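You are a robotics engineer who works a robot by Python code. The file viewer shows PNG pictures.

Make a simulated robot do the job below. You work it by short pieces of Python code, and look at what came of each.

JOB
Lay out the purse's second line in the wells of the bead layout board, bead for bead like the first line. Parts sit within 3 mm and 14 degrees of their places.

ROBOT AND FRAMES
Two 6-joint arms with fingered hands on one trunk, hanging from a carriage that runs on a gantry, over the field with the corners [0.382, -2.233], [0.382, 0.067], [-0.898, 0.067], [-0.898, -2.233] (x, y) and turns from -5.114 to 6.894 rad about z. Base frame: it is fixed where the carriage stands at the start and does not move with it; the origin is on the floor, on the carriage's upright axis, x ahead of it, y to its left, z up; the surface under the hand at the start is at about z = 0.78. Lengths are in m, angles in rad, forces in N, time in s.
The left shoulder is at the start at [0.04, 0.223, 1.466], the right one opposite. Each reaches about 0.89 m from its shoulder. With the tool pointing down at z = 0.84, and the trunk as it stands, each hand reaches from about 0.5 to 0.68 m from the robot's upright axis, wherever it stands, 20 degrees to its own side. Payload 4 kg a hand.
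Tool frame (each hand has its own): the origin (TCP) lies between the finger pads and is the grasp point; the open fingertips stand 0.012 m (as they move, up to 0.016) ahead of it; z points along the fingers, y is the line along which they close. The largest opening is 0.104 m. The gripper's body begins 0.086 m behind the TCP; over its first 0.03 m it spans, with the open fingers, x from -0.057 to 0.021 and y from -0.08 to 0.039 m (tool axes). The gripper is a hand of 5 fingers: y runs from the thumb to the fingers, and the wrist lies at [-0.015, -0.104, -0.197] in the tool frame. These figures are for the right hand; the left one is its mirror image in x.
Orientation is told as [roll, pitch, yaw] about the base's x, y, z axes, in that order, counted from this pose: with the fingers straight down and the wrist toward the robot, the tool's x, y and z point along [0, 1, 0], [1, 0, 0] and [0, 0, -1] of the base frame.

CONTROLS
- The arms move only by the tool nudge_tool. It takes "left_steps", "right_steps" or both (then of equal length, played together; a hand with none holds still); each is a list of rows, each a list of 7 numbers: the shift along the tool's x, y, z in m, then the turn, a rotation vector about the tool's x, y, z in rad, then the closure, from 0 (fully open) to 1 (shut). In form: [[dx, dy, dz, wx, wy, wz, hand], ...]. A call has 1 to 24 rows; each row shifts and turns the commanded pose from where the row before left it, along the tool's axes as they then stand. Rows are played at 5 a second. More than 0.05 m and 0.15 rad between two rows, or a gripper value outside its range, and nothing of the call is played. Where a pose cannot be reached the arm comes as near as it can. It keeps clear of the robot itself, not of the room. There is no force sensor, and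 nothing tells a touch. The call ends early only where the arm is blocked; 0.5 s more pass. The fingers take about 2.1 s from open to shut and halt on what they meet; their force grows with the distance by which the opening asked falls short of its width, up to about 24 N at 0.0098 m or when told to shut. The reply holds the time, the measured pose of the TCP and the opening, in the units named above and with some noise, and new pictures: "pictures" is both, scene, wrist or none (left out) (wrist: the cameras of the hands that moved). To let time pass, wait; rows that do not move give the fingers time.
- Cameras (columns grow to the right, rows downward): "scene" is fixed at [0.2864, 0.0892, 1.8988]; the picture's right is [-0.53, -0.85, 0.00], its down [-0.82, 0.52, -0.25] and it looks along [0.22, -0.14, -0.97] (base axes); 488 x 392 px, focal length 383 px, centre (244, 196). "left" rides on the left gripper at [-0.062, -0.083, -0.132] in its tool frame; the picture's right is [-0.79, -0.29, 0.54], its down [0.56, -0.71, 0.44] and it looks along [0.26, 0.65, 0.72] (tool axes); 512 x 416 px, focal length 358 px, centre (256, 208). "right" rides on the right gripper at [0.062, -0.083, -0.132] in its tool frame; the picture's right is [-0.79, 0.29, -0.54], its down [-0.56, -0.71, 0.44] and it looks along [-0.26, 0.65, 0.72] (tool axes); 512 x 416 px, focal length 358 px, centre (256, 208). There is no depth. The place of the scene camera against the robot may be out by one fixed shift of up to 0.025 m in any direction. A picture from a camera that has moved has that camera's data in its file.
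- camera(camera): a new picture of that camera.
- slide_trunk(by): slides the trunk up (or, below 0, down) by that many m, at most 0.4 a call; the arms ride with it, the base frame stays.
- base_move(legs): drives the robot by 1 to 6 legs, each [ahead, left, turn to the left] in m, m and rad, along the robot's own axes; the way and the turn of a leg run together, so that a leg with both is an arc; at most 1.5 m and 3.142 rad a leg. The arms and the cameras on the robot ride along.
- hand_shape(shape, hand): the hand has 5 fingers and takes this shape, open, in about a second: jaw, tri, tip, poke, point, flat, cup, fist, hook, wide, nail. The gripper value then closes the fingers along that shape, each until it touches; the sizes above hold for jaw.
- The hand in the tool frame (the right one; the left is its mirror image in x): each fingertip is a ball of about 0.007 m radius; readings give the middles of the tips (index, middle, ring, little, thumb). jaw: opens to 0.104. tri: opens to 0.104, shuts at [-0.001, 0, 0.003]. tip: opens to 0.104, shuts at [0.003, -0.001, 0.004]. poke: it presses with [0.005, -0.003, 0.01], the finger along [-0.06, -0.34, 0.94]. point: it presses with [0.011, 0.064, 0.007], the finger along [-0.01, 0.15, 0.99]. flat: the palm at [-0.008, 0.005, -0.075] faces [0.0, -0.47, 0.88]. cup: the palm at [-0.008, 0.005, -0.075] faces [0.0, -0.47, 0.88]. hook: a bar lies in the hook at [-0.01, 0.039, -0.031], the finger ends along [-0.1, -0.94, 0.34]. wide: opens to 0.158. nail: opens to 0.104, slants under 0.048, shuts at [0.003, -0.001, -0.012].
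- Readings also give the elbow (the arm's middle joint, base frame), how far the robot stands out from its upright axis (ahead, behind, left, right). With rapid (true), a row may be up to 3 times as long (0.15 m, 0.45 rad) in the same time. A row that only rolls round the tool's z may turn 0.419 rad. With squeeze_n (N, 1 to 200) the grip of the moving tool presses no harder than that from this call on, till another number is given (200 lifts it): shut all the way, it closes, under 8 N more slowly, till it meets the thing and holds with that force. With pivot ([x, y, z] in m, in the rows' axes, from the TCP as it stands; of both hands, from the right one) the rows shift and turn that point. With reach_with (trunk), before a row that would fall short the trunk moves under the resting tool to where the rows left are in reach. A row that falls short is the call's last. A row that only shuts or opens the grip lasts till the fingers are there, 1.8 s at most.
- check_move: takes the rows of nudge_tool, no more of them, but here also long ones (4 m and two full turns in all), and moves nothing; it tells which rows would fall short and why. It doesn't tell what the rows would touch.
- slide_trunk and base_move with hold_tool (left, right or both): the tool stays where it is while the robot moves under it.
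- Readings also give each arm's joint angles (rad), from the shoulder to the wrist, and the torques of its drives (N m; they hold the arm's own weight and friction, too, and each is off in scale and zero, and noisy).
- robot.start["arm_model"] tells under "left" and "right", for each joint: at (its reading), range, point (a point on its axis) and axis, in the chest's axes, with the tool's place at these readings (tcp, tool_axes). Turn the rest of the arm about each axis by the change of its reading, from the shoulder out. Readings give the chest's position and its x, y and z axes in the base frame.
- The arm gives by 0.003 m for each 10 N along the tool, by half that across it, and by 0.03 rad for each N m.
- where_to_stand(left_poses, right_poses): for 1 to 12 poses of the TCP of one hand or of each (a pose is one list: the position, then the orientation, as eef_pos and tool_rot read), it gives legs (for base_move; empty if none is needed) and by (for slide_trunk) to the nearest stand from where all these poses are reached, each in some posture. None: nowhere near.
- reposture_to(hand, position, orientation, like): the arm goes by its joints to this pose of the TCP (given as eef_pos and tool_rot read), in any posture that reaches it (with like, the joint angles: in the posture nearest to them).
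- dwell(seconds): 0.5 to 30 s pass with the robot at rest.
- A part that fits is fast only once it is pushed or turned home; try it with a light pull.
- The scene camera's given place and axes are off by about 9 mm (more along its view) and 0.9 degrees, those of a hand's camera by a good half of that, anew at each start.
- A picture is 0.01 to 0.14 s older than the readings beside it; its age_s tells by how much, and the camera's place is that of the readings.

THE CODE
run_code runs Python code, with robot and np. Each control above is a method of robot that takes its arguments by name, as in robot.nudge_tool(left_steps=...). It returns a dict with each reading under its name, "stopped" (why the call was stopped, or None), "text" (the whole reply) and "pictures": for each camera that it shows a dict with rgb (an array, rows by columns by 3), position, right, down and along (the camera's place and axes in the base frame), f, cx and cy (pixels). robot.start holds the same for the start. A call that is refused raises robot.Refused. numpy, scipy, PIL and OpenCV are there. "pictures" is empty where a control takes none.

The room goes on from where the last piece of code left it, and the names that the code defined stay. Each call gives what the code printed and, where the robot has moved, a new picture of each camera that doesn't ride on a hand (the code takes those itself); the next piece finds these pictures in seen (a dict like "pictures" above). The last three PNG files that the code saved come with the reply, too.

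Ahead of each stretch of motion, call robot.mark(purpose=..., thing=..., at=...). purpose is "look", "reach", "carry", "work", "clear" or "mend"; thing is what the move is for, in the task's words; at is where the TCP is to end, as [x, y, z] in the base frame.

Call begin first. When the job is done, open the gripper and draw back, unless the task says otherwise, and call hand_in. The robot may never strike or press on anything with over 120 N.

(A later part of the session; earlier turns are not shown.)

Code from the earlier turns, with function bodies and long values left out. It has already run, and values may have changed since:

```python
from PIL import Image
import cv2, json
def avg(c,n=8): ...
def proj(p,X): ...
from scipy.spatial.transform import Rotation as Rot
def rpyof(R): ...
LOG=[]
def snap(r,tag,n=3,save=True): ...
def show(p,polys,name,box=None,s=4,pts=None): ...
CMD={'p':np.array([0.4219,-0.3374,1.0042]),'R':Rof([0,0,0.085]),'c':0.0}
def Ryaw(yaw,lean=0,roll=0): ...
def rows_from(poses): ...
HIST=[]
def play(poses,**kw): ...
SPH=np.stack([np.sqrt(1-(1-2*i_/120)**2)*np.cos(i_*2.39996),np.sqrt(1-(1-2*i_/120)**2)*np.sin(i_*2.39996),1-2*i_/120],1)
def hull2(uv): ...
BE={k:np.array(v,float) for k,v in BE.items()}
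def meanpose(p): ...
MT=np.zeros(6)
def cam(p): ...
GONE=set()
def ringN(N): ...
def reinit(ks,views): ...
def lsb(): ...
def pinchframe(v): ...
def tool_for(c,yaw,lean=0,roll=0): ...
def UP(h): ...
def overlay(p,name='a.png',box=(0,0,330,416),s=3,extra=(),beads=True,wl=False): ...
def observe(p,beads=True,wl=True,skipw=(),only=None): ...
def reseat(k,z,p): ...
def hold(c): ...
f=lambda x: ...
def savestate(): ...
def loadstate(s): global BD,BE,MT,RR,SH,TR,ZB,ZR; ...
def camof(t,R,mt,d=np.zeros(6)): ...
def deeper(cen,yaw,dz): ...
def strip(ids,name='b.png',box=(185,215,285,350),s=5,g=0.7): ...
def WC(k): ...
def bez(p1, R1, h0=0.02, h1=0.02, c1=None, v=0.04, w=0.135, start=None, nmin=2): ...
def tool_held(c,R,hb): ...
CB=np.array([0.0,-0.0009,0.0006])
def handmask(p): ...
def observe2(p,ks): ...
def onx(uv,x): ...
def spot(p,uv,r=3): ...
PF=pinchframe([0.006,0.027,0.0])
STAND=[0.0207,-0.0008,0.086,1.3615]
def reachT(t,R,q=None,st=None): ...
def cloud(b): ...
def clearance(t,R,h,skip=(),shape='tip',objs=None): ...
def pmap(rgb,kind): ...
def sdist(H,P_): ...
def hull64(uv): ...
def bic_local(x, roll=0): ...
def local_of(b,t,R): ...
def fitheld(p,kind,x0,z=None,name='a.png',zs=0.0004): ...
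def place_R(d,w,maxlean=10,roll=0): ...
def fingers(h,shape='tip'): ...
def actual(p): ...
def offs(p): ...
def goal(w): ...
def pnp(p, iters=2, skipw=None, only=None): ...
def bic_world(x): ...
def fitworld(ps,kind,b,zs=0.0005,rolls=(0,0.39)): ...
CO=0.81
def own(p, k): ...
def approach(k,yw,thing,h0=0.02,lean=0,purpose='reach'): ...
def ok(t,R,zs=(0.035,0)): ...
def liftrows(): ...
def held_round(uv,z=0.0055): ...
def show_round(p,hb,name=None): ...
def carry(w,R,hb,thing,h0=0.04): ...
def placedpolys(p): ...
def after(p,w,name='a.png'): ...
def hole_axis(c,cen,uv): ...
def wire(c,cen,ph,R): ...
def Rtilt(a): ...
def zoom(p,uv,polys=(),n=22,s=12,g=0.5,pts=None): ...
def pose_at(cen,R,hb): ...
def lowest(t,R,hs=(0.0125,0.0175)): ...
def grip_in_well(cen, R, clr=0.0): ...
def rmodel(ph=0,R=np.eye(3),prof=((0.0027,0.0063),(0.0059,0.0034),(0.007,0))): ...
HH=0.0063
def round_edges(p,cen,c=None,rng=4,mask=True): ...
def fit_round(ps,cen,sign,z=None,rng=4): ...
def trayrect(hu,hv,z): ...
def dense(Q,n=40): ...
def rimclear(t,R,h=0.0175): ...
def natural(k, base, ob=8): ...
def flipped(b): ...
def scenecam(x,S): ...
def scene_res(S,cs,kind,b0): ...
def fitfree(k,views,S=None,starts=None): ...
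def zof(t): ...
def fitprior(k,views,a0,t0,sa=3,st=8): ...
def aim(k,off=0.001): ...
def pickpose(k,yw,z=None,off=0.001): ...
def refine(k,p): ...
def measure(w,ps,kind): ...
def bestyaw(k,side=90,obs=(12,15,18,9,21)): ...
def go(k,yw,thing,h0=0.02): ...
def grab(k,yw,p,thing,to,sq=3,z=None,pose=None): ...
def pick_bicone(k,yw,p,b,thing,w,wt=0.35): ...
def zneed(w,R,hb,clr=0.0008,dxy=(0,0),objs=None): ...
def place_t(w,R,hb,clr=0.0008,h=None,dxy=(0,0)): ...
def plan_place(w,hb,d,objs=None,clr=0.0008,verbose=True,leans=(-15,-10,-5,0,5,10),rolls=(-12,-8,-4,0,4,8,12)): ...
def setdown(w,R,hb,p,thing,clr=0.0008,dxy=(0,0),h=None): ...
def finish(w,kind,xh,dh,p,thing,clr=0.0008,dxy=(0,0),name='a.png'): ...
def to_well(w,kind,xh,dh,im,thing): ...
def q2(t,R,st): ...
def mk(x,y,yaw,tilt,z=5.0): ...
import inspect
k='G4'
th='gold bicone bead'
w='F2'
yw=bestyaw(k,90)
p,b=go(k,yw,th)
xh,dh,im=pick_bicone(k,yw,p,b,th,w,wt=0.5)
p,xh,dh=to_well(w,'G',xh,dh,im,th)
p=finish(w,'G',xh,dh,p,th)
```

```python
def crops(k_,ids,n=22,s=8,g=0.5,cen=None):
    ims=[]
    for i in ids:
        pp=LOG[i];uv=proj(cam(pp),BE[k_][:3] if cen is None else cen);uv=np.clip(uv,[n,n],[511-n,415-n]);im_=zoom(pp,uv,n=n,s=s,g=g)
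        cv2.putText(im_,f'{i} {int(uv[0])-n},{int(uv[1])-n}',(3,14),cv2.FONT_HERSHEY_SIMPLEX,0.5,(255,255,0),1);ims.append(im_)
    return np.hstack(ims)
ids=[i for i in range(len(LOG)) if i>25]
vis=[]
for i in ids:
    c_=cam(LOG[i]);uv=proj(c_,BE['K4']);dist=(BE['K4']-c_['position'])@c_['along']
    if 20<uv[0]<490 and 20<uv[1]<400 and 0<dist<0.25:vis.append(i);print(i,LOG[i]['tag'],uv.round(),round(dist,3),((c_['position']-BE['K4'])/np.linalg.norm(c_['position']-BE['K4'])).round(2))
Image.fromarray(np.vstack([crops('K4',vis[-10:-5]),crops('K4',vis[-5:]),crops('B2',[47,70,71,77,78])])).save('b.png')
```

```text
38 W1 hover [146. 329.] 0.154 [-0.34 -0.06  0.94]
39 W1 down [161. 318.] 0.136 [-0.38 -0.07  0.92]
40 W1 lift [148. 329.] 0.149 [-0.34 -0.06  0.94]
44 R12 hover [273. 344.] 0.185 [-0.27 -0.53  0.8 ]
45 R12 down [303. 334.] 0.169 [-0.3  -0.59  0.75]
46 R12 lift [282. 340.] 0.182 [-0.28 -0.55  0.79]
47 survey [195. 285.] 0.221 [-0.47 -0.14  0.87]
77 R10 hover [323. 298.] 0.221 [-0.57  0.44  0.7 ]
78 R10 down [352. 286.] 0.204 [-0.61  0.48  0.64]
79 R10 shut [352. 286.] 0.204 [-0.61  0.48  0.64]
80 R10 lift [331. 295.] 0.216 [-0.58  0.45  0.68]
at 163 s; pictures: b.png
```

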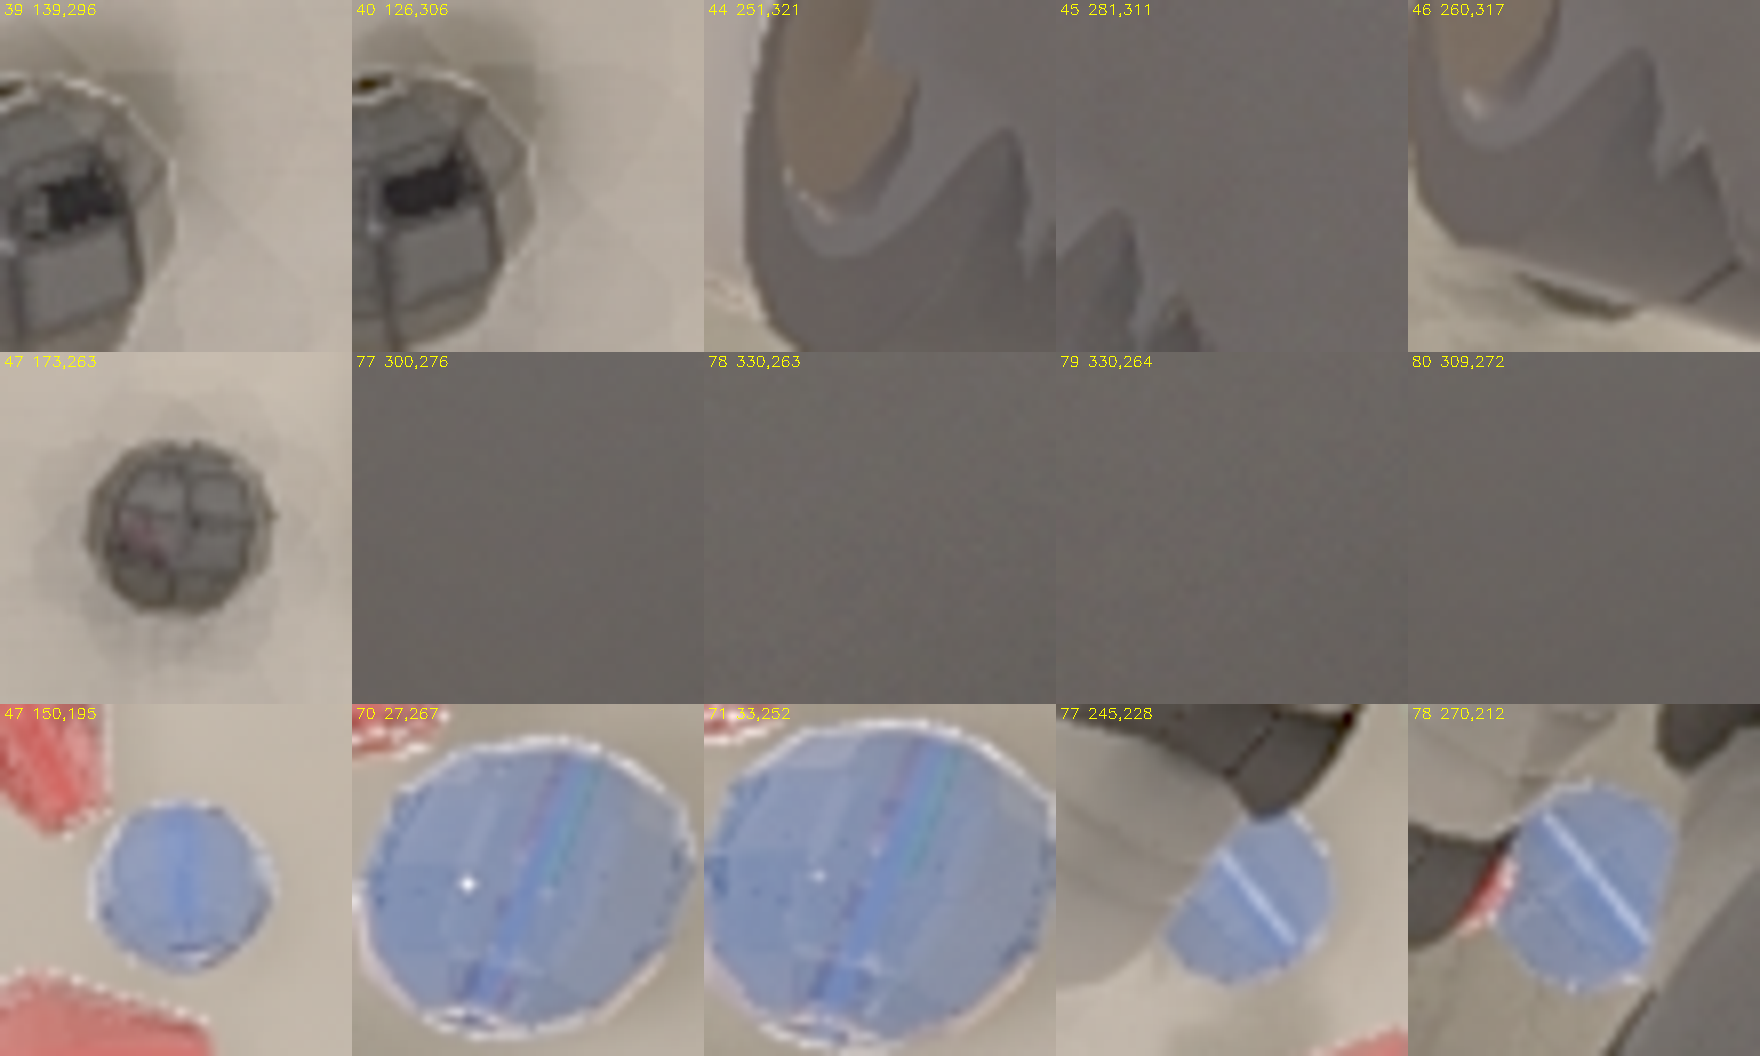

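```python
print(STAND)
r_=LOG[-1]['r'];print({k_:r_[k_] for k_ in r_ if 'base' in k_ or 'chest' in k_ or 'left' in k_ and 'tips' not in k_})
def marg(t_,R_,st):
    o=[reachT(t_+UP(z),R_,st=st) for z in(0,0.03)];return (round(min(x[1] for x in o),3) if all(x[0] for x in o) else None, round(o[0][2][1],2))
picks={'W2':(45,70,90),'K1':(45,70,90),'K2':(70,95,110),'R1':(62,),'R6':(96,),'R4':(-4,),'R9':(-1,),'G3':(-25,),'R3':(111,),'G1':(130,-50),'R12':(69,),'R11':(17,)}
hb_=np.array([0.003,-0.002,0.005])
for st in[(0.0207,0.064,0.086,1.3615),(0.0207,0.064,0.116,1.3615),(0.0,0.064,0.116,1.3615),(0.0,0.064,0.146,1.3615)]:
    print('STAND',st)
    print('  ',{k_:[marg(*pickpose(k_,y_),st) for y_ in ys] for k_,ys in picks.items()})
    o={}
    for w_,y_ in(('n3',30),('n3',10),('F3',-20),('N3',-20),('C6',70),('n2',30),('C4',70),('N1',-20),('n1',0)):
        R_=Ryaw(y_)@PF.T;o[w_+str(y_)]=marg(WC(w_)+UP(0.008)-R_@hb_-CB,R_,st)
    print('  ',o)
```

```text
[0.0207, -0.0008, 0.086, 1.3615]
{'left_eef_pos': [0.5925, 0.4236, 1.0299], 'left_tool_rot': [0.0, -0.001, -0.002], 'left_width': 0.1036, 'left_shape': 'jaw', 'left_joint angles': [0.506, 0.316, 0.0, 1.63, 0.365, -1.489, -0.052], 'left_joint torques': [14.84, 6.24, -0.96, 7.4, -0.81, 0.62, 0.07], 'left_elbow': [0.2145, 0.3478, 1.0892], 'trunk travel left (down, up)': [-0.534, 0.266], 'chest position': [0.0199, 0.0003, 1.3616], 'chest axes': [[0.9964, 0.0848, 0.0], [-0.0848, 0.9964, -0.0002], [0.0, 0.0002, 1.0]]}
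STAND (0.0207, 0.064, 0.086, 1.3615)
   {'W2': [(np.float64(0.086), np.float64(-0.2)), (np.float64(0.115), np.float64(-0.08)), (np.float64(0.118), np.float64(-0.02))], 'K1': [(np.float64(0.099), np.float64(-0.19)), (np.float64(0.133), np.float64(-0.08)), (np.float64(0.138), np.float64(-0.03))], 'K2': [(np.float64(0.094), np.float64(-0.19)), (np.float64(0.128), np.float64(-0.13)), (np.float64(0.118), np.float64(-0.12))], 'R1': [(np.float64(0.139), np.float64(-0.1))], 'R6': [(np.float64(0.133), np.float64(-0.13))], 'R4': [(np.float64(0.115), np.float64(-0.12))], 'R9': [(np.float64(0.119), np.float64(-0.08))], 'G3': [(np.float64(0.11), np.float64(-0.16))], 'R3': [(np.float64(0.097), np.float64(0.12))], 'G1': [(np.float64(0.084), np.float64(-0.14)), (None, np.float64(-0.4))], 'R12': [(np.float64(0.118), np.float64(0.38))], 'R11': [(np.float64(0.123), np.float64(0.14))]}
   {'n330': (np.float64(0.037), np.float64(1.06)), 'n310': (np.float64(0.034), np.float64(0.98)), 'F3-20': (np.float64(0.087), np.float64(0.74)), 'N3-20': (np.float64(0.071), np.float64(0.8)), 'C670': (np.float64(0.054), np.float64(0.92)), 'n230': (np.float64(0.037), np.float64(1.0)), 'C470': (np.float64(0.071), np.float64(0.93)), 'N1-20': (np.float64(0.106), np.float64(0.5)), 'n10': (np.float64(0.076), np.float64(0.7))}
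STAND (0.0207, 0.064, 0.116, 1.3615)
   {'W2': [(np.float64(0.101), np.float64(-0.18)), (np.float64(0.113), np.float64(-0.05)), (np.float64(0.116), np.float64(0.01))], 'K1': [(np.float64(0.114), np.float64(-0.16)), (np.float64(0.131), np.float64(-0.05)), (np.float64(0.136), np.float64(-0.0))], 'K2': [(np.float64(0.11), np.float64(-0.16)), (np.float64(0.127), np.float64(-0.1)), (np.float64(0.124), np.float64(-0.09))], 'R1': [(np.float64(0.138), np.float64(-0.07))], 'R6': [(np.float64(0.137), np.float64(-0.09))], 'R4': [(np.float64(0.116), np.float64(-0.09))], 'R9': [(np.float64(0.119), np.float64(-0.05))], 'G3': [(np.float64(0.116), np.float64(-0.14))], 'R3': [(np.float64(0.1), np.float64(0.15))], 'G1': [(np.float64(0.089), np.float64(-0.11)), (None, np.float64(-0.4))], 'R12': [(np.float64(0.114), np.float64(0.42))], 'R11': [(np.float64(0.122), np.float64(0.17))]}
   {'n330': (np.float64(0.026), np.float64(1.11)), 'n310': (np.float64(0.025), np.float64(1.01)), 'F3-20': (np.float64(0.076), np.float64(0.78)), 'N3-20': (np.float64(0.061), np.float64(0.83)), 'C670': (np.float64(0.053), np.float64(0.96)), 'n230': (np.float64(0.026), np.float64(1.05)), 'C470': (np.float64(0.067), np.float64(0.97)), 'N1-20': (np.float64(0.099), np.float64(0.54)), 'n10': (np.float64(0.062), np.float64(0.74))}
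STAND (0.0, 0.064, 0.116, 1.3615)
   {'W2': [(np.float64(0.111), np.float64(-0.16)), (np.float64(0.118), np.float64(-0.03)), (np.float64(0.121), np.float64(0.02))], 'K1': [(np.float64(0.123), np.float64(-0.14)), (np.float64(0.135), np.float64(-0.04)), (np.float64(0.137), np.float64(0.01))], 'K2': [(np.float64(0.119), np.float64(-0.15)), (np.float64(0.133), np.float64(-0.09)), (np.float64(0.131), np.float64(-0.08))], 'R1': [(np.float64(0.138), np.float64(-0.06))], 'R6': [(np.float64(0.138), np.float64(-0.08))], 'R4': [(np.float64(0.116), np.float64(-0.08))], 'R9': [(np.float64(0.12), np.float64(-0.04))], 'G3': [(np.float64(0.117), np.float64(-0.12))], 'R3': [(np.float64(0.087), np.float64(0.15))], 'G1': [(np.float64(0.072), np.float64(-0.1)), (None, np.float64(-0.4))], 'R12': [(np.float64(0.119), np.float64(0.4))], 'R11': [(np.float64(0.125), np.float64(0.17))]}
   {'n330': (np.float64(0.039), np.float64(1.06)), 'n310': (np.float64(0.035), np.float64(0.98)), 'F3-20': (np.float64(0.088), np.float64(0.75)), 'N3-20': (np.float64(0.072), np.float64(0.8)), 'C670': (np.float64(0.047), np.float64(0.91)), 'n230': (np.float64(0.038), np.float64(1.0)), 'C470': (np.float64(0.069), np.float64(0.92)), 'N1-20': (np.float64(0.107), np.float64(0.52)), 'n10': (np.float64(0.077), np.float64(0.72))}
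STAND (0.0, 0.064, 0.146, 1.3615)
   {'W2': [(np.float64(0.121), np.float64(-0.13)), (np.float64(0.117), np.float64(-0.0)), (np.float64(0.12), np.float64(0.05))], 'K1': [(np.float64(0.133), np.float64(-0.11)), (np.float64(0.133), np.float64(-0.0)), (np.float64(0.138), np.float64(0.04))], 'K2': [(np.float64(0.126), np.float64(-0.12)), (np.float64(0.131), np.float64(-0.05)), (np.float64(0.135), np.float64(-0.05))], 'R1': [(np.float64(0.137), np.float64(-0.03))], 'R6': [(np.float64(0.139), np.float64(-0.05))], 'R4': [(np.float64(0.117), np.float64(-0.05))], 'R9': [(np.float64(0.121), np.float64(-0.01))], 'G3': [(np.float64(0.118), np.float64(-0.1))], 'R3': [(np.float64(0.091), np.float64(0.18))], 'G1': [(np.float64(0.078), np.float64(-0.07)), (None, np.float64(-0.4))], 'R12': [(np.float64(0.116), np.float64(0.44))], 'R11': [(np.float64(0.124), np.float64(0.21))]}
   {'n330': (np.float64(0.029), np.float64(1.11)), 'n310': (np.float64(0.026), np.float64(1.01)), 'F3-20': (np.float64(0.077), np.float64(0.79)), 'N3-20': (np.float64(0.062), np.float64(0.84)), 'C670': (np.float64(0.048), np.float64(0.95)), 'n230': (np.float64(0.026), np.float64(1.05)), 'C470': (np.float64(0.066), np.float64(0.97)), 'N1-20': (np.float64(0.099), np.float64(0.56)), 'n10': (np.float64(0.064), np.float64(0.75))}
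at 163 s; pictures: none, as the robot has not moved
```

```python
k='W2';th='white round bead';w='n3'
robot.mark(purpose='reach',thing=th,at=[float(v) for v in pickpose('W2',70)[0]])
r=robot.base_move(legs=[[-0.0135,0.0654,0.03]],hold_tool='left')
print(r['text'])
print(CMD)
```

```text
clock: 164.8
left_eef_pos: [0.5948, 0.4209, 1.0317]
left_tool_rot: [0.0, -0.001, -0.004]
left_width: 0.1036
left_shape: jaw
left_fingertips: [[-0.0114, 0.058, 0.0026], [0.0103, 0.0586, 0.0041], [0.0317, 0.0589, -0.0002], [0.0548, 0.0554, -0.0184], [-0.0001, -0.0589, 0.0026]]
left_joint angles: [0.571, 0.08, 0.0, 1.576, 0.152, -1.504, -0.098]
left_joint torques: [15.76, 2.96, -0.94, 7.54, -0.63, 0.62, 0.07]
left_elbow: [0.2187, 0.3415, 1.0926]
right_eef_pos: [0.4155, -0.3586, 0.84]
right_tool_rot: [0.0, 0.001, -0.524]
right_width: 0.0194
right_shape: tip
right_fingertips: [[0.0069, 0.0168, 0.0036], [-0.0102, -0.0038, -0.0482], [-0.0265, -0.0064, -0.056], [-0.0415, -0.0099, -0.0624], [0.0001, -0.0184, 0.0032]]
right_joint angles: [-0.374, 0.511, 0.0, 1.852, -0.038, -1.016, 0.955]
right_joint torques: [3.77, 7.96, 0.66, 6.79, -1.27, 0.56, -0.01]
right_elbow: [0.0065, -0.3301, 1.0691]
trunk travel left (down, up): [-0.534, 0.266]
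robot x, y, heading: [-0.0001, 0.0642, 0.115]
stands out: [0.708, 0.102, 0.352, 0.531]
chest position: [-0.0002, 0.0646, 1.3616]
chest axes: [[0.9934, 0.1143, 0.0], [-0.1143, 0.9934, 0.0001], [0.0, -0.0001, 1.0]]
{'p': array([ 0.4226, -0.4334,  0.8385]), 'R': array([[ 0.525 ,  0.8511,  0.    ],
       [ 0.8511, -0.525 ,  0.    ],
       [ 0.    ,  0.    , -1.    ]]), 'c': 0.81}
at 165 s; pictures: scene
```

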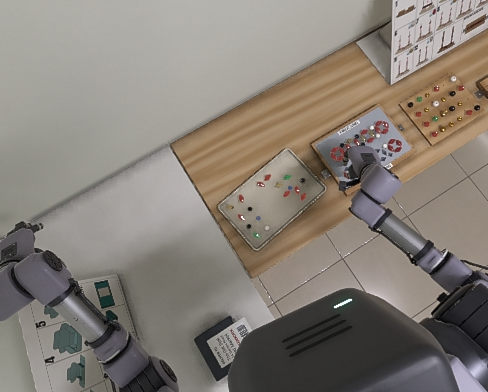

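```python
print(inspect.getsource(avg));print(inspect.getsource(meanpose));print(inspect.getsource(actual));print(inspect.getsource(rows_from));print('CB',CB)
old=np.array([0.0207,-0.0008]);new=np.array([-0.0001,0.0642]);dh_=0.115-0.086
Rz=Rot.from_euler('z',dh_).as_matrix()
pn=Rz@(CMD['p']-np.r_[old,0])+np.r_[new,0];Rn=Rz@CMD['R']
print(pn,rpyof(Rn))
r['cmd']=(pn.copy(),Rn.copy(),CO)
p=snap(r,'standB',n=6,save=False);pnp(p);print('meanpose',meanpose(p)[0],rpyof(meanpose(p)[1]),'d',p['d'],'offs',offs(p)*1000,len(p['ob']),len(p['we']))
for i in(-2,-5):print(LOG[i]['tag'],(meanpose(LOG[i])[0]-LOG[i]['r']['cmd'][0])*1000,offs(LOG[i])*1000,LOG[i].get('d'))
Image.fromarray(overlay(p,None,wl=True,extra=placedpolys(p),box=(0,0,512,416),s=2)).save('b.png')
```

```text
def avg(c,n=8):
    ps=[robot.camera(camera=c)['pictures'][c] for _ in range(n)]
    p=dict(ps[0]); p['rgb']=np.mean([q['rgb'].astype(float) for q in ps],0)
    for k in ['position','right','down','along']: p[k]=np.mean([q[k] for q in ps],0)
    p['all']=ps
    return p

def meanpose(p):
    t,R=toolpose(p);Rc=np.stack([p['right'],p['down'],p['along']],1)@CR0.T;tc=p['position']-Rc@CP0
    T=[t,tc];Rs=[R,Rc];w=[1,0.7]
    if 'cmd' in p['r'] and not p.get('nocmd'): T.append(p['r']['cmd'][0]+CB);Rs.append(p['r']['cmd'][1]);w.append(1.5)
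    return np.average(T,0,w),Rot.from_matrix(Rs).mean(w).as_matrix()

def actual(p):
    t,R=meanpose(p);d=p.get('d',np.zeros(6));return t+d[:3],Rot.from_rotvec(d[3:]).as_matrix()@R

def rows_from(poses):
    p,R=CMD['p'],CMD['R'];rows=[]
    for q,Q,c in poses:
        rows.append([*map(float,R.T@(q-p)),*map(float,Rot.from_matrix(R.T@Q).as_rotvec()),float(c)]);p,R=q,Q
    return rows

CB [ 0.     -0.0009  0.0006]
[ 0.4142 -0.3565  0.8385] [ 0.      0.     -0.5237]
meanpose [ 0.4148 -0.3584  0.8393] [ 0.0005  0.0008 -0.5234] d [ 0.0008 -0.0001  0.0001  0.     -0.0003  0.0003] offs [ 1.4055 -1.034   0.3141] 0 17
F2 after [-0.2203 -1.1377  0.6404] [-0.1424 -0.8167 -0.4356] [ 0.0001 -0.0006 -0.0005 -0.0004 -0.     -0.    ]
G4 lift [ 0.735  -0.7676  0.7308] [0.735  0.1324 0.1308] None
at 165 s; pictures: b.png
```

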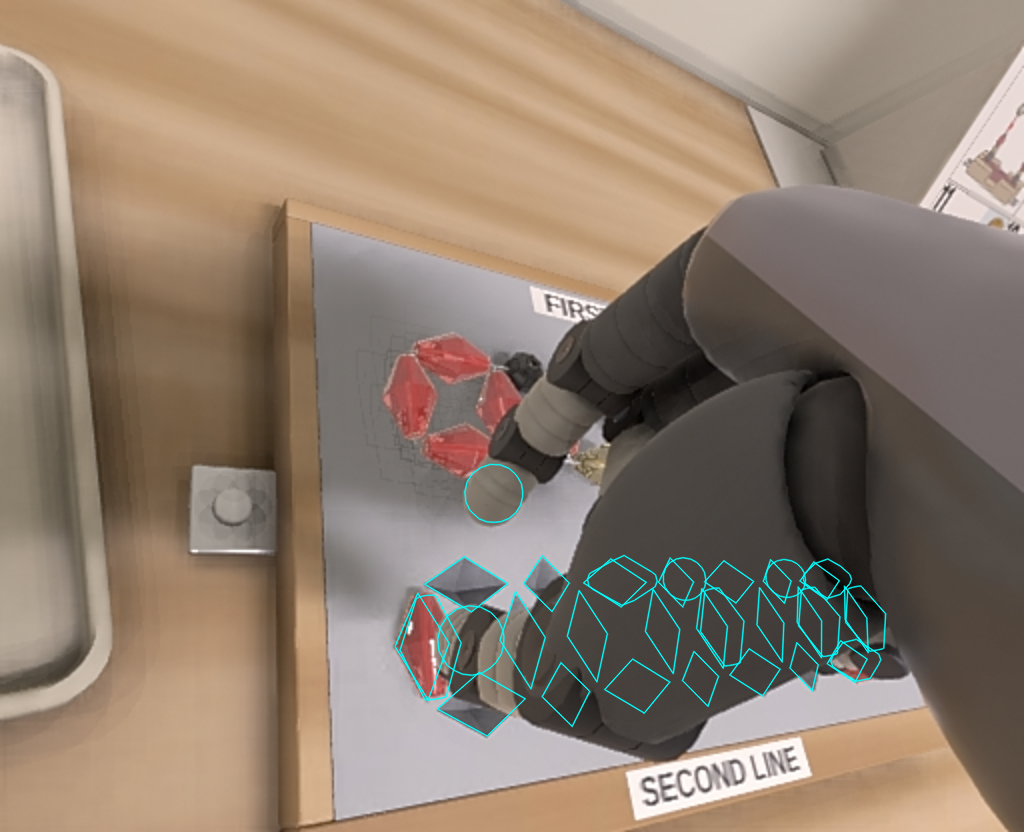

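```python
STAND[:]=[-0.0001,0.0642,0.115,1.3615]
CMD['p']=np.array([0.4153,-0.3571,0.8389]);CMD['R']=Rn
def roundyaws(k,ys=range(20,111,10)):
    for y_ in ys:print(k,y_,clearance(*pickpose(k,y_),0.0175,[k]),rimclear(*pickpose(k,y_)),ok(*pickpose(k,y_)))
roundyaws('W2')
hb_=held_round((239,284.5),0.007);print(hb_)
def welldrops(w_,hb_,ys=range(-40,101,10),objs=None):
    print(w_,[(y_,round((zneed(w_,Ryaw(y_)@PF.T,hb_,0.0005,objs=objs)-0.0039)*1000,1),round(float(reachT(place_t(w_,Ryaw(y_)@PF.T,hb_)[0],Ryaw(y_)@PF.T)[1]),3)) for y_ in ys])
welldrops('n3',hb_);welldrops('n2',hb_);welldrops('f1',hb_);welldrops('n1',hb_)
```

```text
W2 20 (np.float64(4.7), 'B1') 1.5 row 1: the arm would meet the robot's body| 0.051 m
W2 30 (np.float64(6.0), 'B1') 2.0 row 1: the arm would meet the robot's body| 0.03 m 
W2 40 (np.float64(8.7), 'B1') 3.0 row 1: the arm would meet the robot's body| 0.005 m
W2 50 (np.float64(12.0), 'B1') 4.6 ok
W2 60 (np.float64(10.4), 'V2') 6.7 ok
W2 70 (np.float64(7.3), 'V2') 9.3 ok
W2 80 (np.float64(4.8), 'V2') 12.4 ok
W2 90 (np.float64(3.6), 'V2') 15.8 ok
W2 100 (np.float64(3.7), 'V2') 19.4 ok
W2 110 (np.float64(4.4), 'V2') 18.4 ok
[ 0.0026 -0.001   0.007 ]
n3 [(-40, np.float64(12.6), 0.101), (-30, np.float64(12.8), 0.089), (-20, np.float64(12.9), 0.073), (-10, np.float64(9.6), 0.062), (0, np.float64(5.8), 0.051), (10, np.float64(1.8), 0.043), (20, np.float64(1.8), 0.04), (30, np.float64(1.8), 0.049), (40, np.float64(1.8), 0.063), (50, np.float64(1.8), 0.061), (60, np.float64(3.2), 0.055), (70, np.float64(6.6), 0.047), (80, np.float64(10.2), 0.038), (90, np.float64(10.3), 0.022), (100, np.float64(10.3), 0.004)]
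n2 [(-40, np.float64(12.3), 0.113), (-30, np.float64(12.9), 0.103), (-20, np.float64(13.0), 0.092), (-10, np.float64(9.2), 0.08), (0, np.float64(5.7), 0.068), (10, np.float64(1.8), 0.059), (20, np.float64(1.8), 0.05), (30, np.float64(1.8), 0.047), (40, np.float64(1.8), 0.053), (50, np.float64(1.8), 0.068), (60, np.float64(1.8), 0.071), (70, np.float64(1.8), 0.068), (80, np.float64(4.6), 0.064), (90, np.float64(6.1), 0.059), (100, np.float64(6.9), 0.054)]
f1 [(-40, np.float64(1.8), 0.13), (-30, np.float64(1.8), 0.13), (-20, np.float64(1.8), 0.124), (-10, np.float64(1.8), 0.113), (0, np.float64(1.8), 0.1), (10, np.float64(1.8), 0.088), (20, np.float64(1.8), 0.077), (30, np.float64(1.8), 0.07), (40, np.float64(1.8), 0.069), (50, np.float64(1.8), 0.076), (60, np.float64(3.3), 0.082), (70, np.float64(6.7), 0.081), (80, np.float64(10.3), 0.077), (90, np.float64(10.3), 0.073), (100, np.float64(10.3), 0.068)]
n1 [(-40, np.float64(1.8), 0.126), (-30, np.float64(1.8), 0.126), (-20, np.float64(1.8), 0.117), (-10, np.float64(1.8), 0.104), (0, np.float64(1.8), 0.092), (10, np.float64(1.8), 0.08), (20, np.float64(1.8), 0.07), (30, np.float64(1.8), 0.062), (40, np.float64(1.8), 0.059), (50, np.float64(1.8), 0.065), (60, np.float64(1.8), 0.077), (70, np.float64(1.8), 0.08), (80, np.float64(1.8), 0.079), (90, np.float64(1.8), 0.077), (100, np.float64(1.8), 0.073)]
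at 165 s; pictures: scene
```

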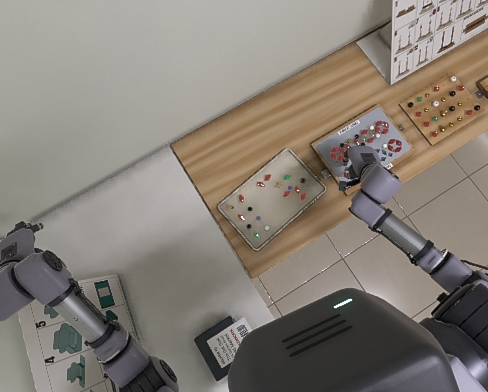

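```python
k='W2';th='white round bead';w='n3';yw=65
p=approach(k,yw,th)
uv=proj(cam(p),BE[k]);im0=zoom(p,uv,[hull2(proj(cam(p),BE[k]+SPH*0.0072))],n=30,s=9,g=0.9,pts=[proj(cam(p),BE[k]+UP(0.0066))])
Image.fromarray(np.hstack([im0,overlay(p,None,box=(60,130,330,400),s=2)])).save('b.png')
```

```text
t 167.8 stop None cmd [ 0.4017 -0.0675  0.8193] err mm [ 1.4 -1.4  0. ] rot [ 0.  4. -1.] w 0.0194 tips [0.0069, 0.0168, 0.0036] [0.0001, -0.0184, 0.0032] cz 1.3616
offs [ 0.2  0.3 -0.2] n 1 own None None clear (np.float64(8.8), 'V2')
at 168 s; pictures: scene, b.png
```

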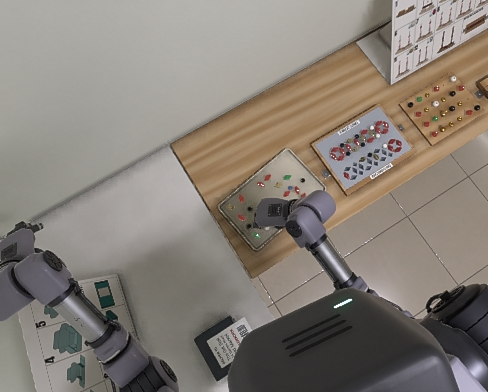

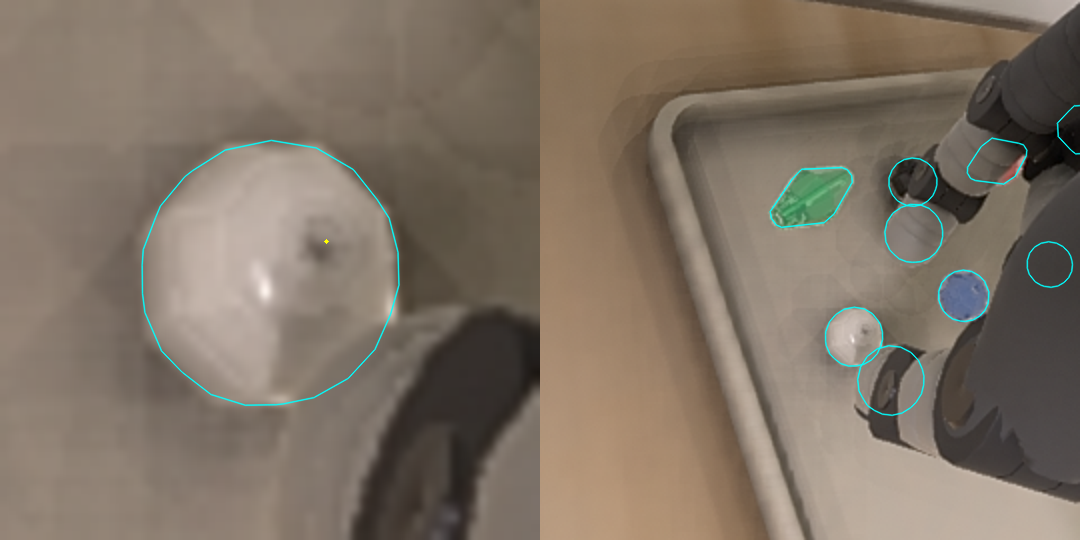

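```python
q,p=grab(k,yw,p,th,w,sq=5)
strip((-3,-2,-1),box=(205,235,285,335),s=7)
```

```text
t 168.7 stop None cmd [ 0.4015 -0.0677  0.7954] err mm [0.4 0.1 1.8] rot [ 1.  3. -2.] w 0.0194 tips [0.0069, 0.0168, 0.0036] [0.0001, -0.0184, 0.0032] cz 1.3617
elbow 7.69 7.72
t 169.6 stop None cmd [ 0.4015 -0.0677  0.7954] err mm [-0.  -0.8 -0.3] rot [-1.  3. -2.] w 0.0072 tips [0.0064, 0.0112, 0.0037] [-0.0009, -0.0134, 0.0037] cz 1.3616
t 170.7 stop None cmd [ 0.4015 -0.0677  0.8134] err mm [ 0.6 -1.6  0.7] rot [ 0.  2. -2.] w 0.0055 tips [0.0064, 0.0112, 0.0037] [-0.0014, -0.0119, 0.0041] cz 1.3616
at 171 s; pictures: scene, b.png
```

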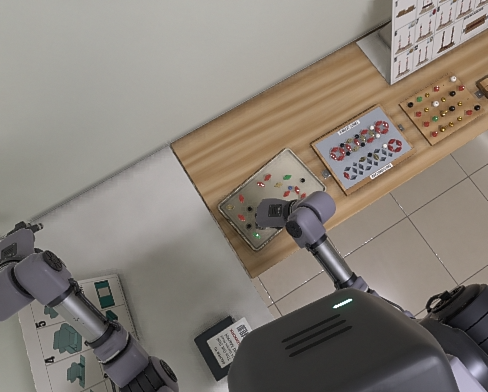

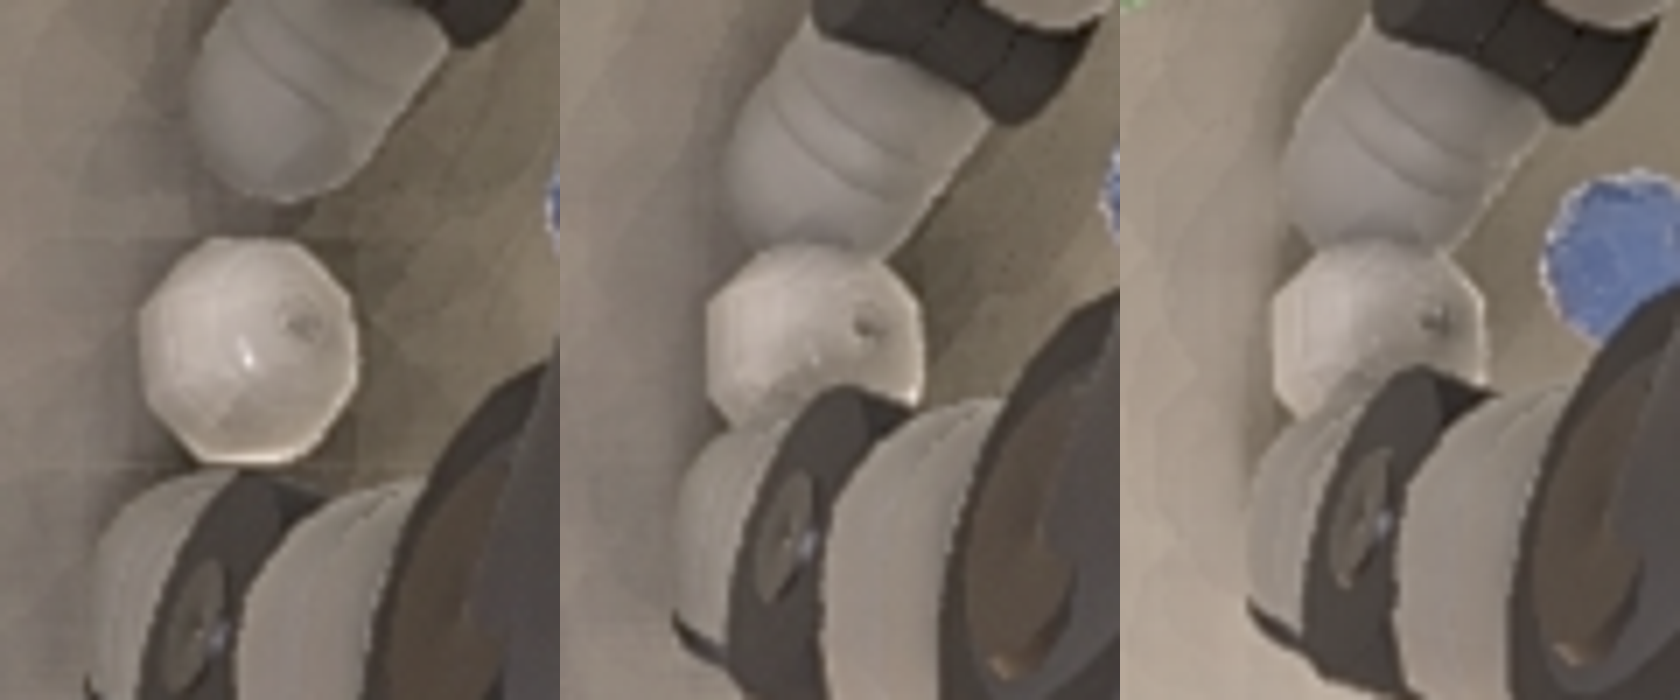

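```python
hb=held_round((242.1,284.8),0.0055);print(hb)
R=Ryaw(42)@PF.T
im1=show_round(p,hb)
p=carry(w,R,hb,th)
Image.fromarray(np.hstack([im1,show_round(p,hb)])).save('b.png')
Image.fromarray(overlay(p,None,wl=True,extra=placedpolys(p),box=(60,130,330,400),s=3)).save('a.png')
```

```text
[ 0.0018 -0.0011  0.0055]
place [ 0.3922 -0.5147  0.8085] drop 3.6
t 175.0 stop None cmd [ 0.3922 -0.5147  0.8245] err mm [ 0.3 -1.2 -1. ] rot [1. 2. 6.] w 0.0052 tips [0.0063, 0.0107, 0.0044] [-0.0001, -0.0115, 0.0039] cz 1.3616
offs [ 0.3 -0.5 -1.2] 0 139
at 175 s; pictures: scene, b.png, a.png
```

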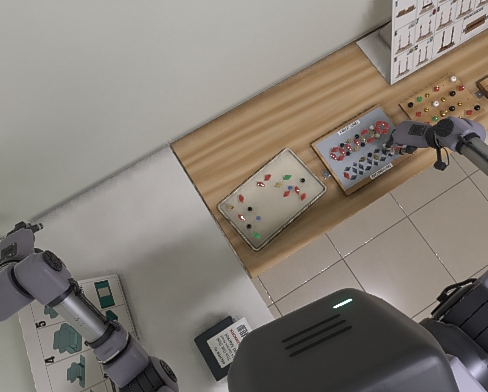

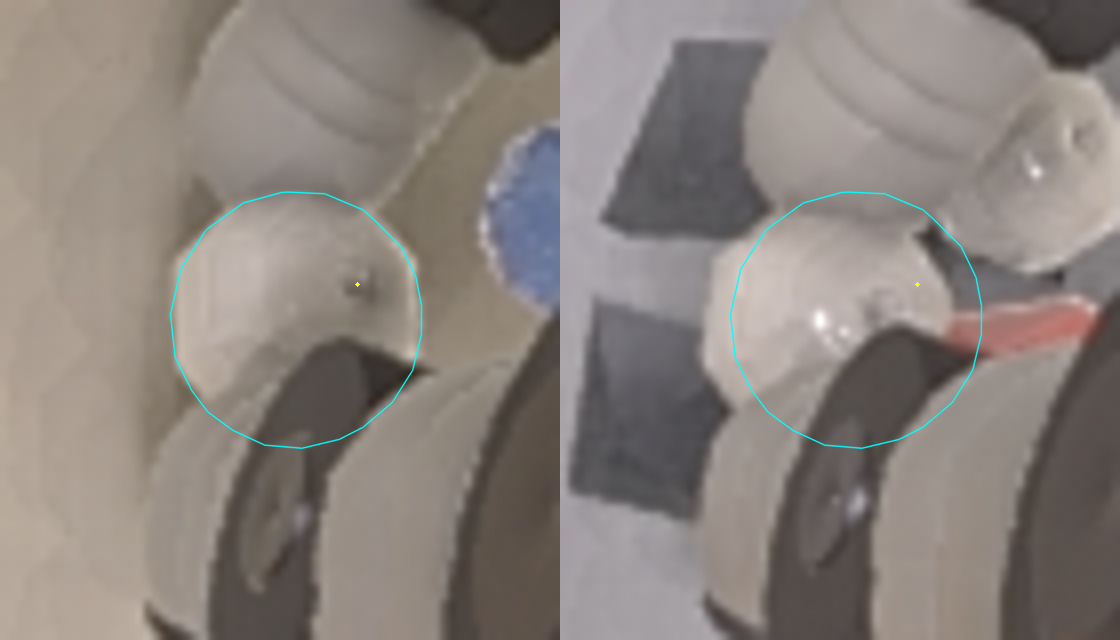

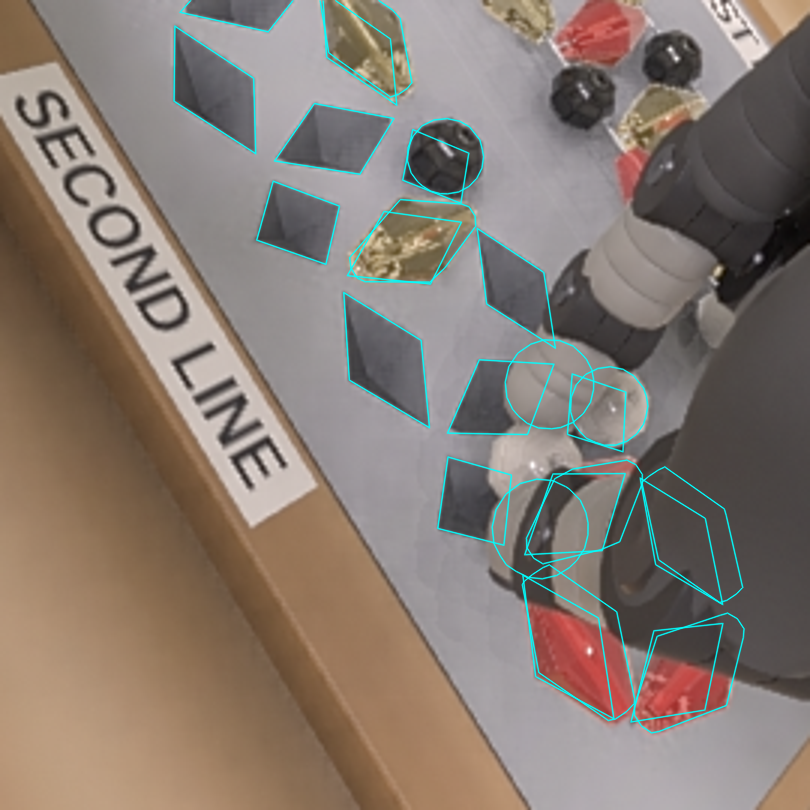

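```python
c0=camof(np.zeros(3),np.eye(3),MT)
hb=held_round((238.4,285.6),0.007);a_=hole_axis(c0,hb,(244.75,283.1));print(hb,a_)
def plan_round(w,hb,a_,yaws=range(0,71,10),leans=range(-15,16,5),rolls=range(-12,13,4),clr=0.0005,wt=0.03,top=5):
    out=[]
    for y_ in yaws:
        for l_ in leans:
            for r_ in rolls:
                R_=Ryaw(y_,l_,r_)@PF.T;tl=np.degrees(np.arccos(abs((R_@a_)[2])));dr=(zneed(w,R_,hb,clr)-0.0039)*1000
                rot=np.degrees(Rot.from_matrix(CMD['R'].T@R_).magnitude())
                out.append((dr+wt*tl**2+0.001*rot**2,y_,l_,r_,round(tl,1),round(dr,1),R_))
    out.sort(key=lambda o:o[0]);res=[]
    for o in out[:60]:
        t_=place_t(w,o[-1],hb,clr)[0];rr=reachT(t_,o[-1])
        if rr[0] and rr[1]>0.02 and reachT(t_+UP(0.03),o[-1])[0]:
            res.append(o);print([float(v) for v in o[1:6]],round(float(rr[1]),3))
            if len(res)==top:break
    return res[0][-1]
print('now',np.degrees(np.arccos(abs((R@a_)[2]))),R@a_)
R2=plan_round(w,hb,a_)
```

```text
[ 0.0027 -0.0016  0.007 ] [ 0.0123 -0.1313 -0.9913]
now 7.5806640952844315 [-0.1204 -0.0539  0.9913]
[40.0, 0.0, 0.0, 7.6, 1.8] 0.063
[50.0, 0.0, 0.0, 7.6, 1.8] 0.061
[30.0, 0.0, 0.0, 7.6, 1.8] 0.049
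[40.0, 0.0, 4.0, 4.0, 3.3] 0.063
[50.0, 0.0, 4.0, 4.0, 3.3] 0.064
at 175 s; pictures: none, as the robot has not moved
```

```python
R=Ryaw(42,0,3)@PF.T
p=setdown(w,R,hb,p,th,clr=0.0005)
after(p,w)
```

```text
set [ 0.3931 -0.5147  0.8103] drop 2.9
t 175.9 stop None cmd [ 0.3931 -0.5147  0.8103] err mm [ 0.2 -1.2  0.4] rot [3. 0. 1.] w 0.0052 tips [0.0063, 0.0107, 0.0044] [-0.0001, -0.0115, 0.0039] cz 1.3617
t 178.3 stop None cmd [ 0.3931 -0.5147  0.8403] err mm [ 1.9 -2.4  1.3] rot [-1.  0.  2.] w 0.0203 tips [0.0064, 0.0166, 0.0039] [0.0011, -0.0175, 0.0034] cz 1.3616
at 178 s; pictures: scene, a.png
```

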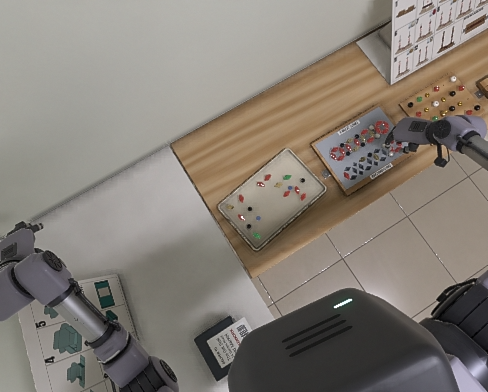

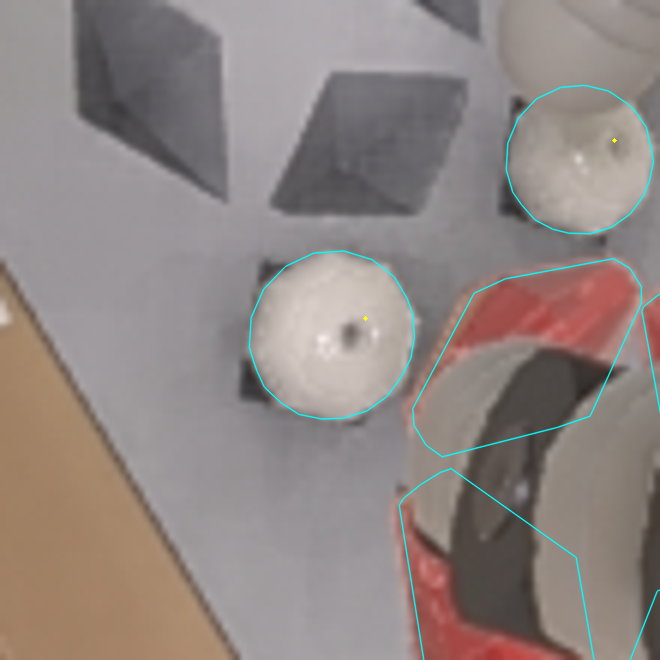

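```python
print([ (i,LOG[i]['tag']) for i in range(len(LOG)-4,len(LOG))])
pd=LOG[-2];pnp(pd);print('down offs',offs(pd)*1000,len(pd['we']))
p8=snap(p['r'],'n3 after8',n=8,save=False);pnp(p8);print(offs(p8)*1000)
ims=[]
for w_,pp in(('n3',pd),('n3',p8),('f3',p8),('f2',p8)):
    c_=cam(pp);uv=proj(c_,goal(w_)[:3]);print(w_,'origin',int(uv[0])-22,int(uv[1])-22)
    cone=[proj(c_,goal(w_)[:3]+0.0066*np.stack([np.sin(a)*np.cos(np.arange(24)*np.pi/12),np.sin(a)*np.sin(np.arange(24)*np.pi/12),np.cos(a)*np.ones(24)],1)) for a in[np.radians(14)]]
    ims.append(zoom(pp,uv,[hull2(proj(c_,goal(w_)[:3]+SPH*0.0072))]+cone,n=22,s=10,g=0.5 if w_=='f2' else 1.0,pts=[proj(c_,goal(w_)[:3]+UP(0.0066))]))
Image.fromarray(np.hstack(ims)).save('b.png');print(HH,goal('n3'),WC('n3'))
```

```text
[(95, 'W2 lift'), (96, 'n3 hover'), (97, 'n3 down'), (98, 'n3 after')]
down offs [ 0.3359 -0.4306 -1.2206] 125
[ 1.2877 -1.448  -0.4586]
n3 origin 213 264
n3 origin 182 277
f3 origin 223 248
f2 origin 173 168
0.0063 [ 0.3903 -0.5146  0.8   ] [ 0.3903 -0.5146  0.7961]
at 178 s; pictures: b.png
```

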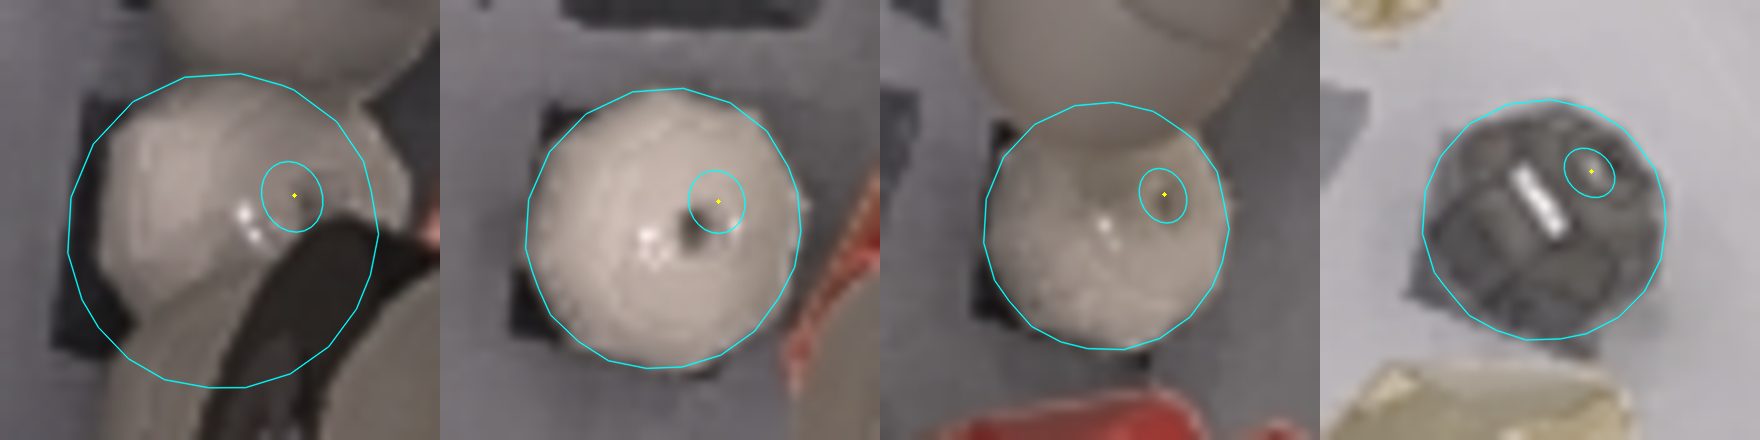

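```python
c_=cam(p8);cen=goal('n3')[:3].copy()
fr=fit_round([p8],cen,-1,z=0.8);print('fit',fr)
for uv_ in((207.2,300.0),(207.5,299.4)):
    a_=hole_axis(c_,cen if fr is None else fr[0][:3],uv_);print(a_,np.degrees(np.arccos(a_[2])),np.degrees(np.arctan2(a_[1],a_[0])))
u_=-np.r_[a_[:2],0]/np.linalg.norm(a_[:2]);print('drag dir',u_)
IT=np.array(p8['r']['right_fingertips'][0]);R=CMD['R']
def tipcmd(X,R,IT):return X-R@IT-CB
X0=cen+UP(0.0067+0.0076)-u_*0.0012
t0=tipcmd(X0,R,IT);print(t0,clearance(t0-UP(0.001),R,0.0175,['n3']+list(BE)),(R@np.array(p8['r']['right_fingertips'][4])+t0+CB))
a=[(CMD['p']*0.5+0.5*(t0+UP(0.014)),R,CO),(t0+UP(0.008),R,CO),(t0+UP(0.003),R,CO)]
print(robot.check_move(right_steps=rows_from(a+[(t0-UP(0.001),R,CO)]))['text'])
```

```text
fit (array([ 0.3903, -0.5148,  0.8   ,  0.007 ]), 1)
[-0.2894 -0.0431  0.9562] 17.01467435113992 -171.5279011333805
[-0.2459 -0.0168  0.9692] 14.266232518654657 -176.0973770659547
drag dir [ 0.9977  0.0681 -0.    ]
[ 0.378  -0.5274  0.8185] (np.float64(7.6), 'C7') [ 0.3621 -0.5361  0.8166]
every row is in reach
right fingertips at the last pose, as now bent (base frame): [[0.39, -0.514, 0.812], [0.382, -0.538, 0.864], [0.388, -0.553, 0.873], [0.393, -0.568, 0.88], [0.364, -0.537, 0.815]]
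at 178 s; pictures: scene
```

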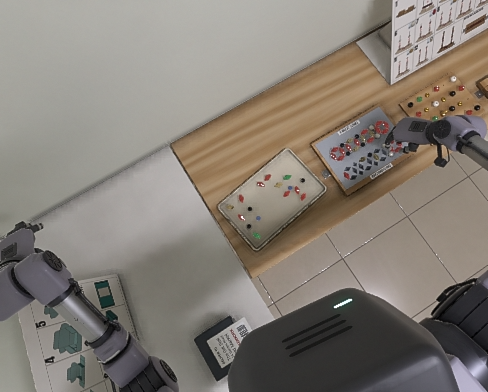

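```python
import re,json
def tipsat(pose):
    txt=robot.check_move(right_steps=rows_from([pose]))['text'];return np.array(json.loads(txt.split('(base frame): ')[1].split('\n')[0]))
T_=[]
for j in range(20):
    dlt=np.ones(3)*j*0.00005;T_.append(tipsat((t0+dlt,R,CO))-dlt)
T_=np.array(T_);ft=np.array(p8['r']['right_fingertips']);E_=T_.mean(0)-(ft@R.T+t0);print((E_*1000).round(2),T_.std(0)[0]*1000)
print([(np.round(h[2]*1000,1)) for h in HIST[-8:]],np.mean([h[2] for h in HIST[-7:]],0)*1000,np.mean([h[2] for h in HIST[-60:-7]],0)*1000)
```

```text
[[ 0.68 -0.57 -0.91]
 [ 1.62 -1.06 -0.92]
 [ 0.92 -1.36 -0.75]
 [ 0.24 -0.91 -0.47]
 [ 1.71 -1.92 -0.41]] [0.2883 0.2883 0.2883]
[array([-0.3, -1.1,  0.2]), array([ 1.4, -1.4,  0. ]), array([0.4, 0.1, 1.8]), array([-0. , -0.8, -0.3]), array([ 0.6, -1.6,  0.7]), array([ 0.3, -1.2, -1. ]), array([ 0.2, -1.2,  0.4]), array([ 1.9, -2.4,  1.3])] [ 0.6871 -1.1929  0.4026] [-0.0341 -0.7897  0.1031]
at 178 s; pictures: scene
```

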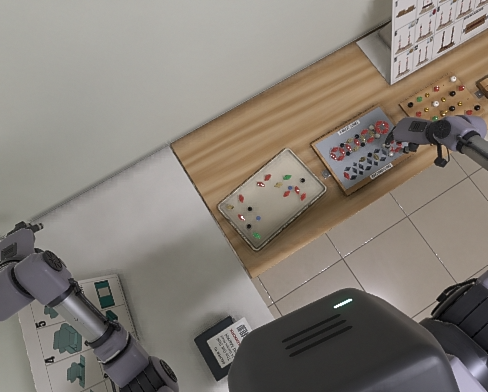

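```python
CMD['p']=CMD['p']+np.array([0.0007,-0.0005,-0.0002])
IT=np.array([0.0067,0.0165,0.0038]);t0=tipcmd(X0,R,IT)
robot.mark(purpose='mend',thing='white round bead',at=[float(v) for v in t0])
a=[(CMD['p']*0.5+0.5*(t0+UP(0.014)),R,CO),(t0+UP(0.008),R,CO),(t0+UP(0.003),R,CO)]
r=play(a);p=snap(r,'n3 poke hover',n=4,save=False);pnp(p);print('offs',offs(p)*1000,len(p['we']))
def tipview(p,cen,name=None,box=(205,205,295,295),g=0.8,s=7):
    c_=cam(p);tt,RR_=actual(p);q=dict(p);q['rgb']=255*(p['rgb']/255)**g
    return show(q,[hull2(proj(c_,cen+SPH*0.0072)),hull2(proj(c_,tt+RR_@IT+SPH*0.007))],name,box,s,[proj(c_,cen+UP(0.0066))])
tipview(p,cen,'b.png');print(actual(p)[0]+actual(p)[1]@IT-cen)
```

```text
t 179.4 stop None cmd [ 0.3782 -0.5276  0.8214] err mm [ 0.  -1.5  0.9] rot [ 2.  2. -0.] w 0.0203 tips [0.0064, 0.0166, 0.0039] [0.0011, -0.0175, 0.0034] cz 1.3617
offs [-0.2433  0.5674 -0.2575] 133
[-0.0014  0.0005  0.017 ]
at 179 s; pictures: scene, b.png
```

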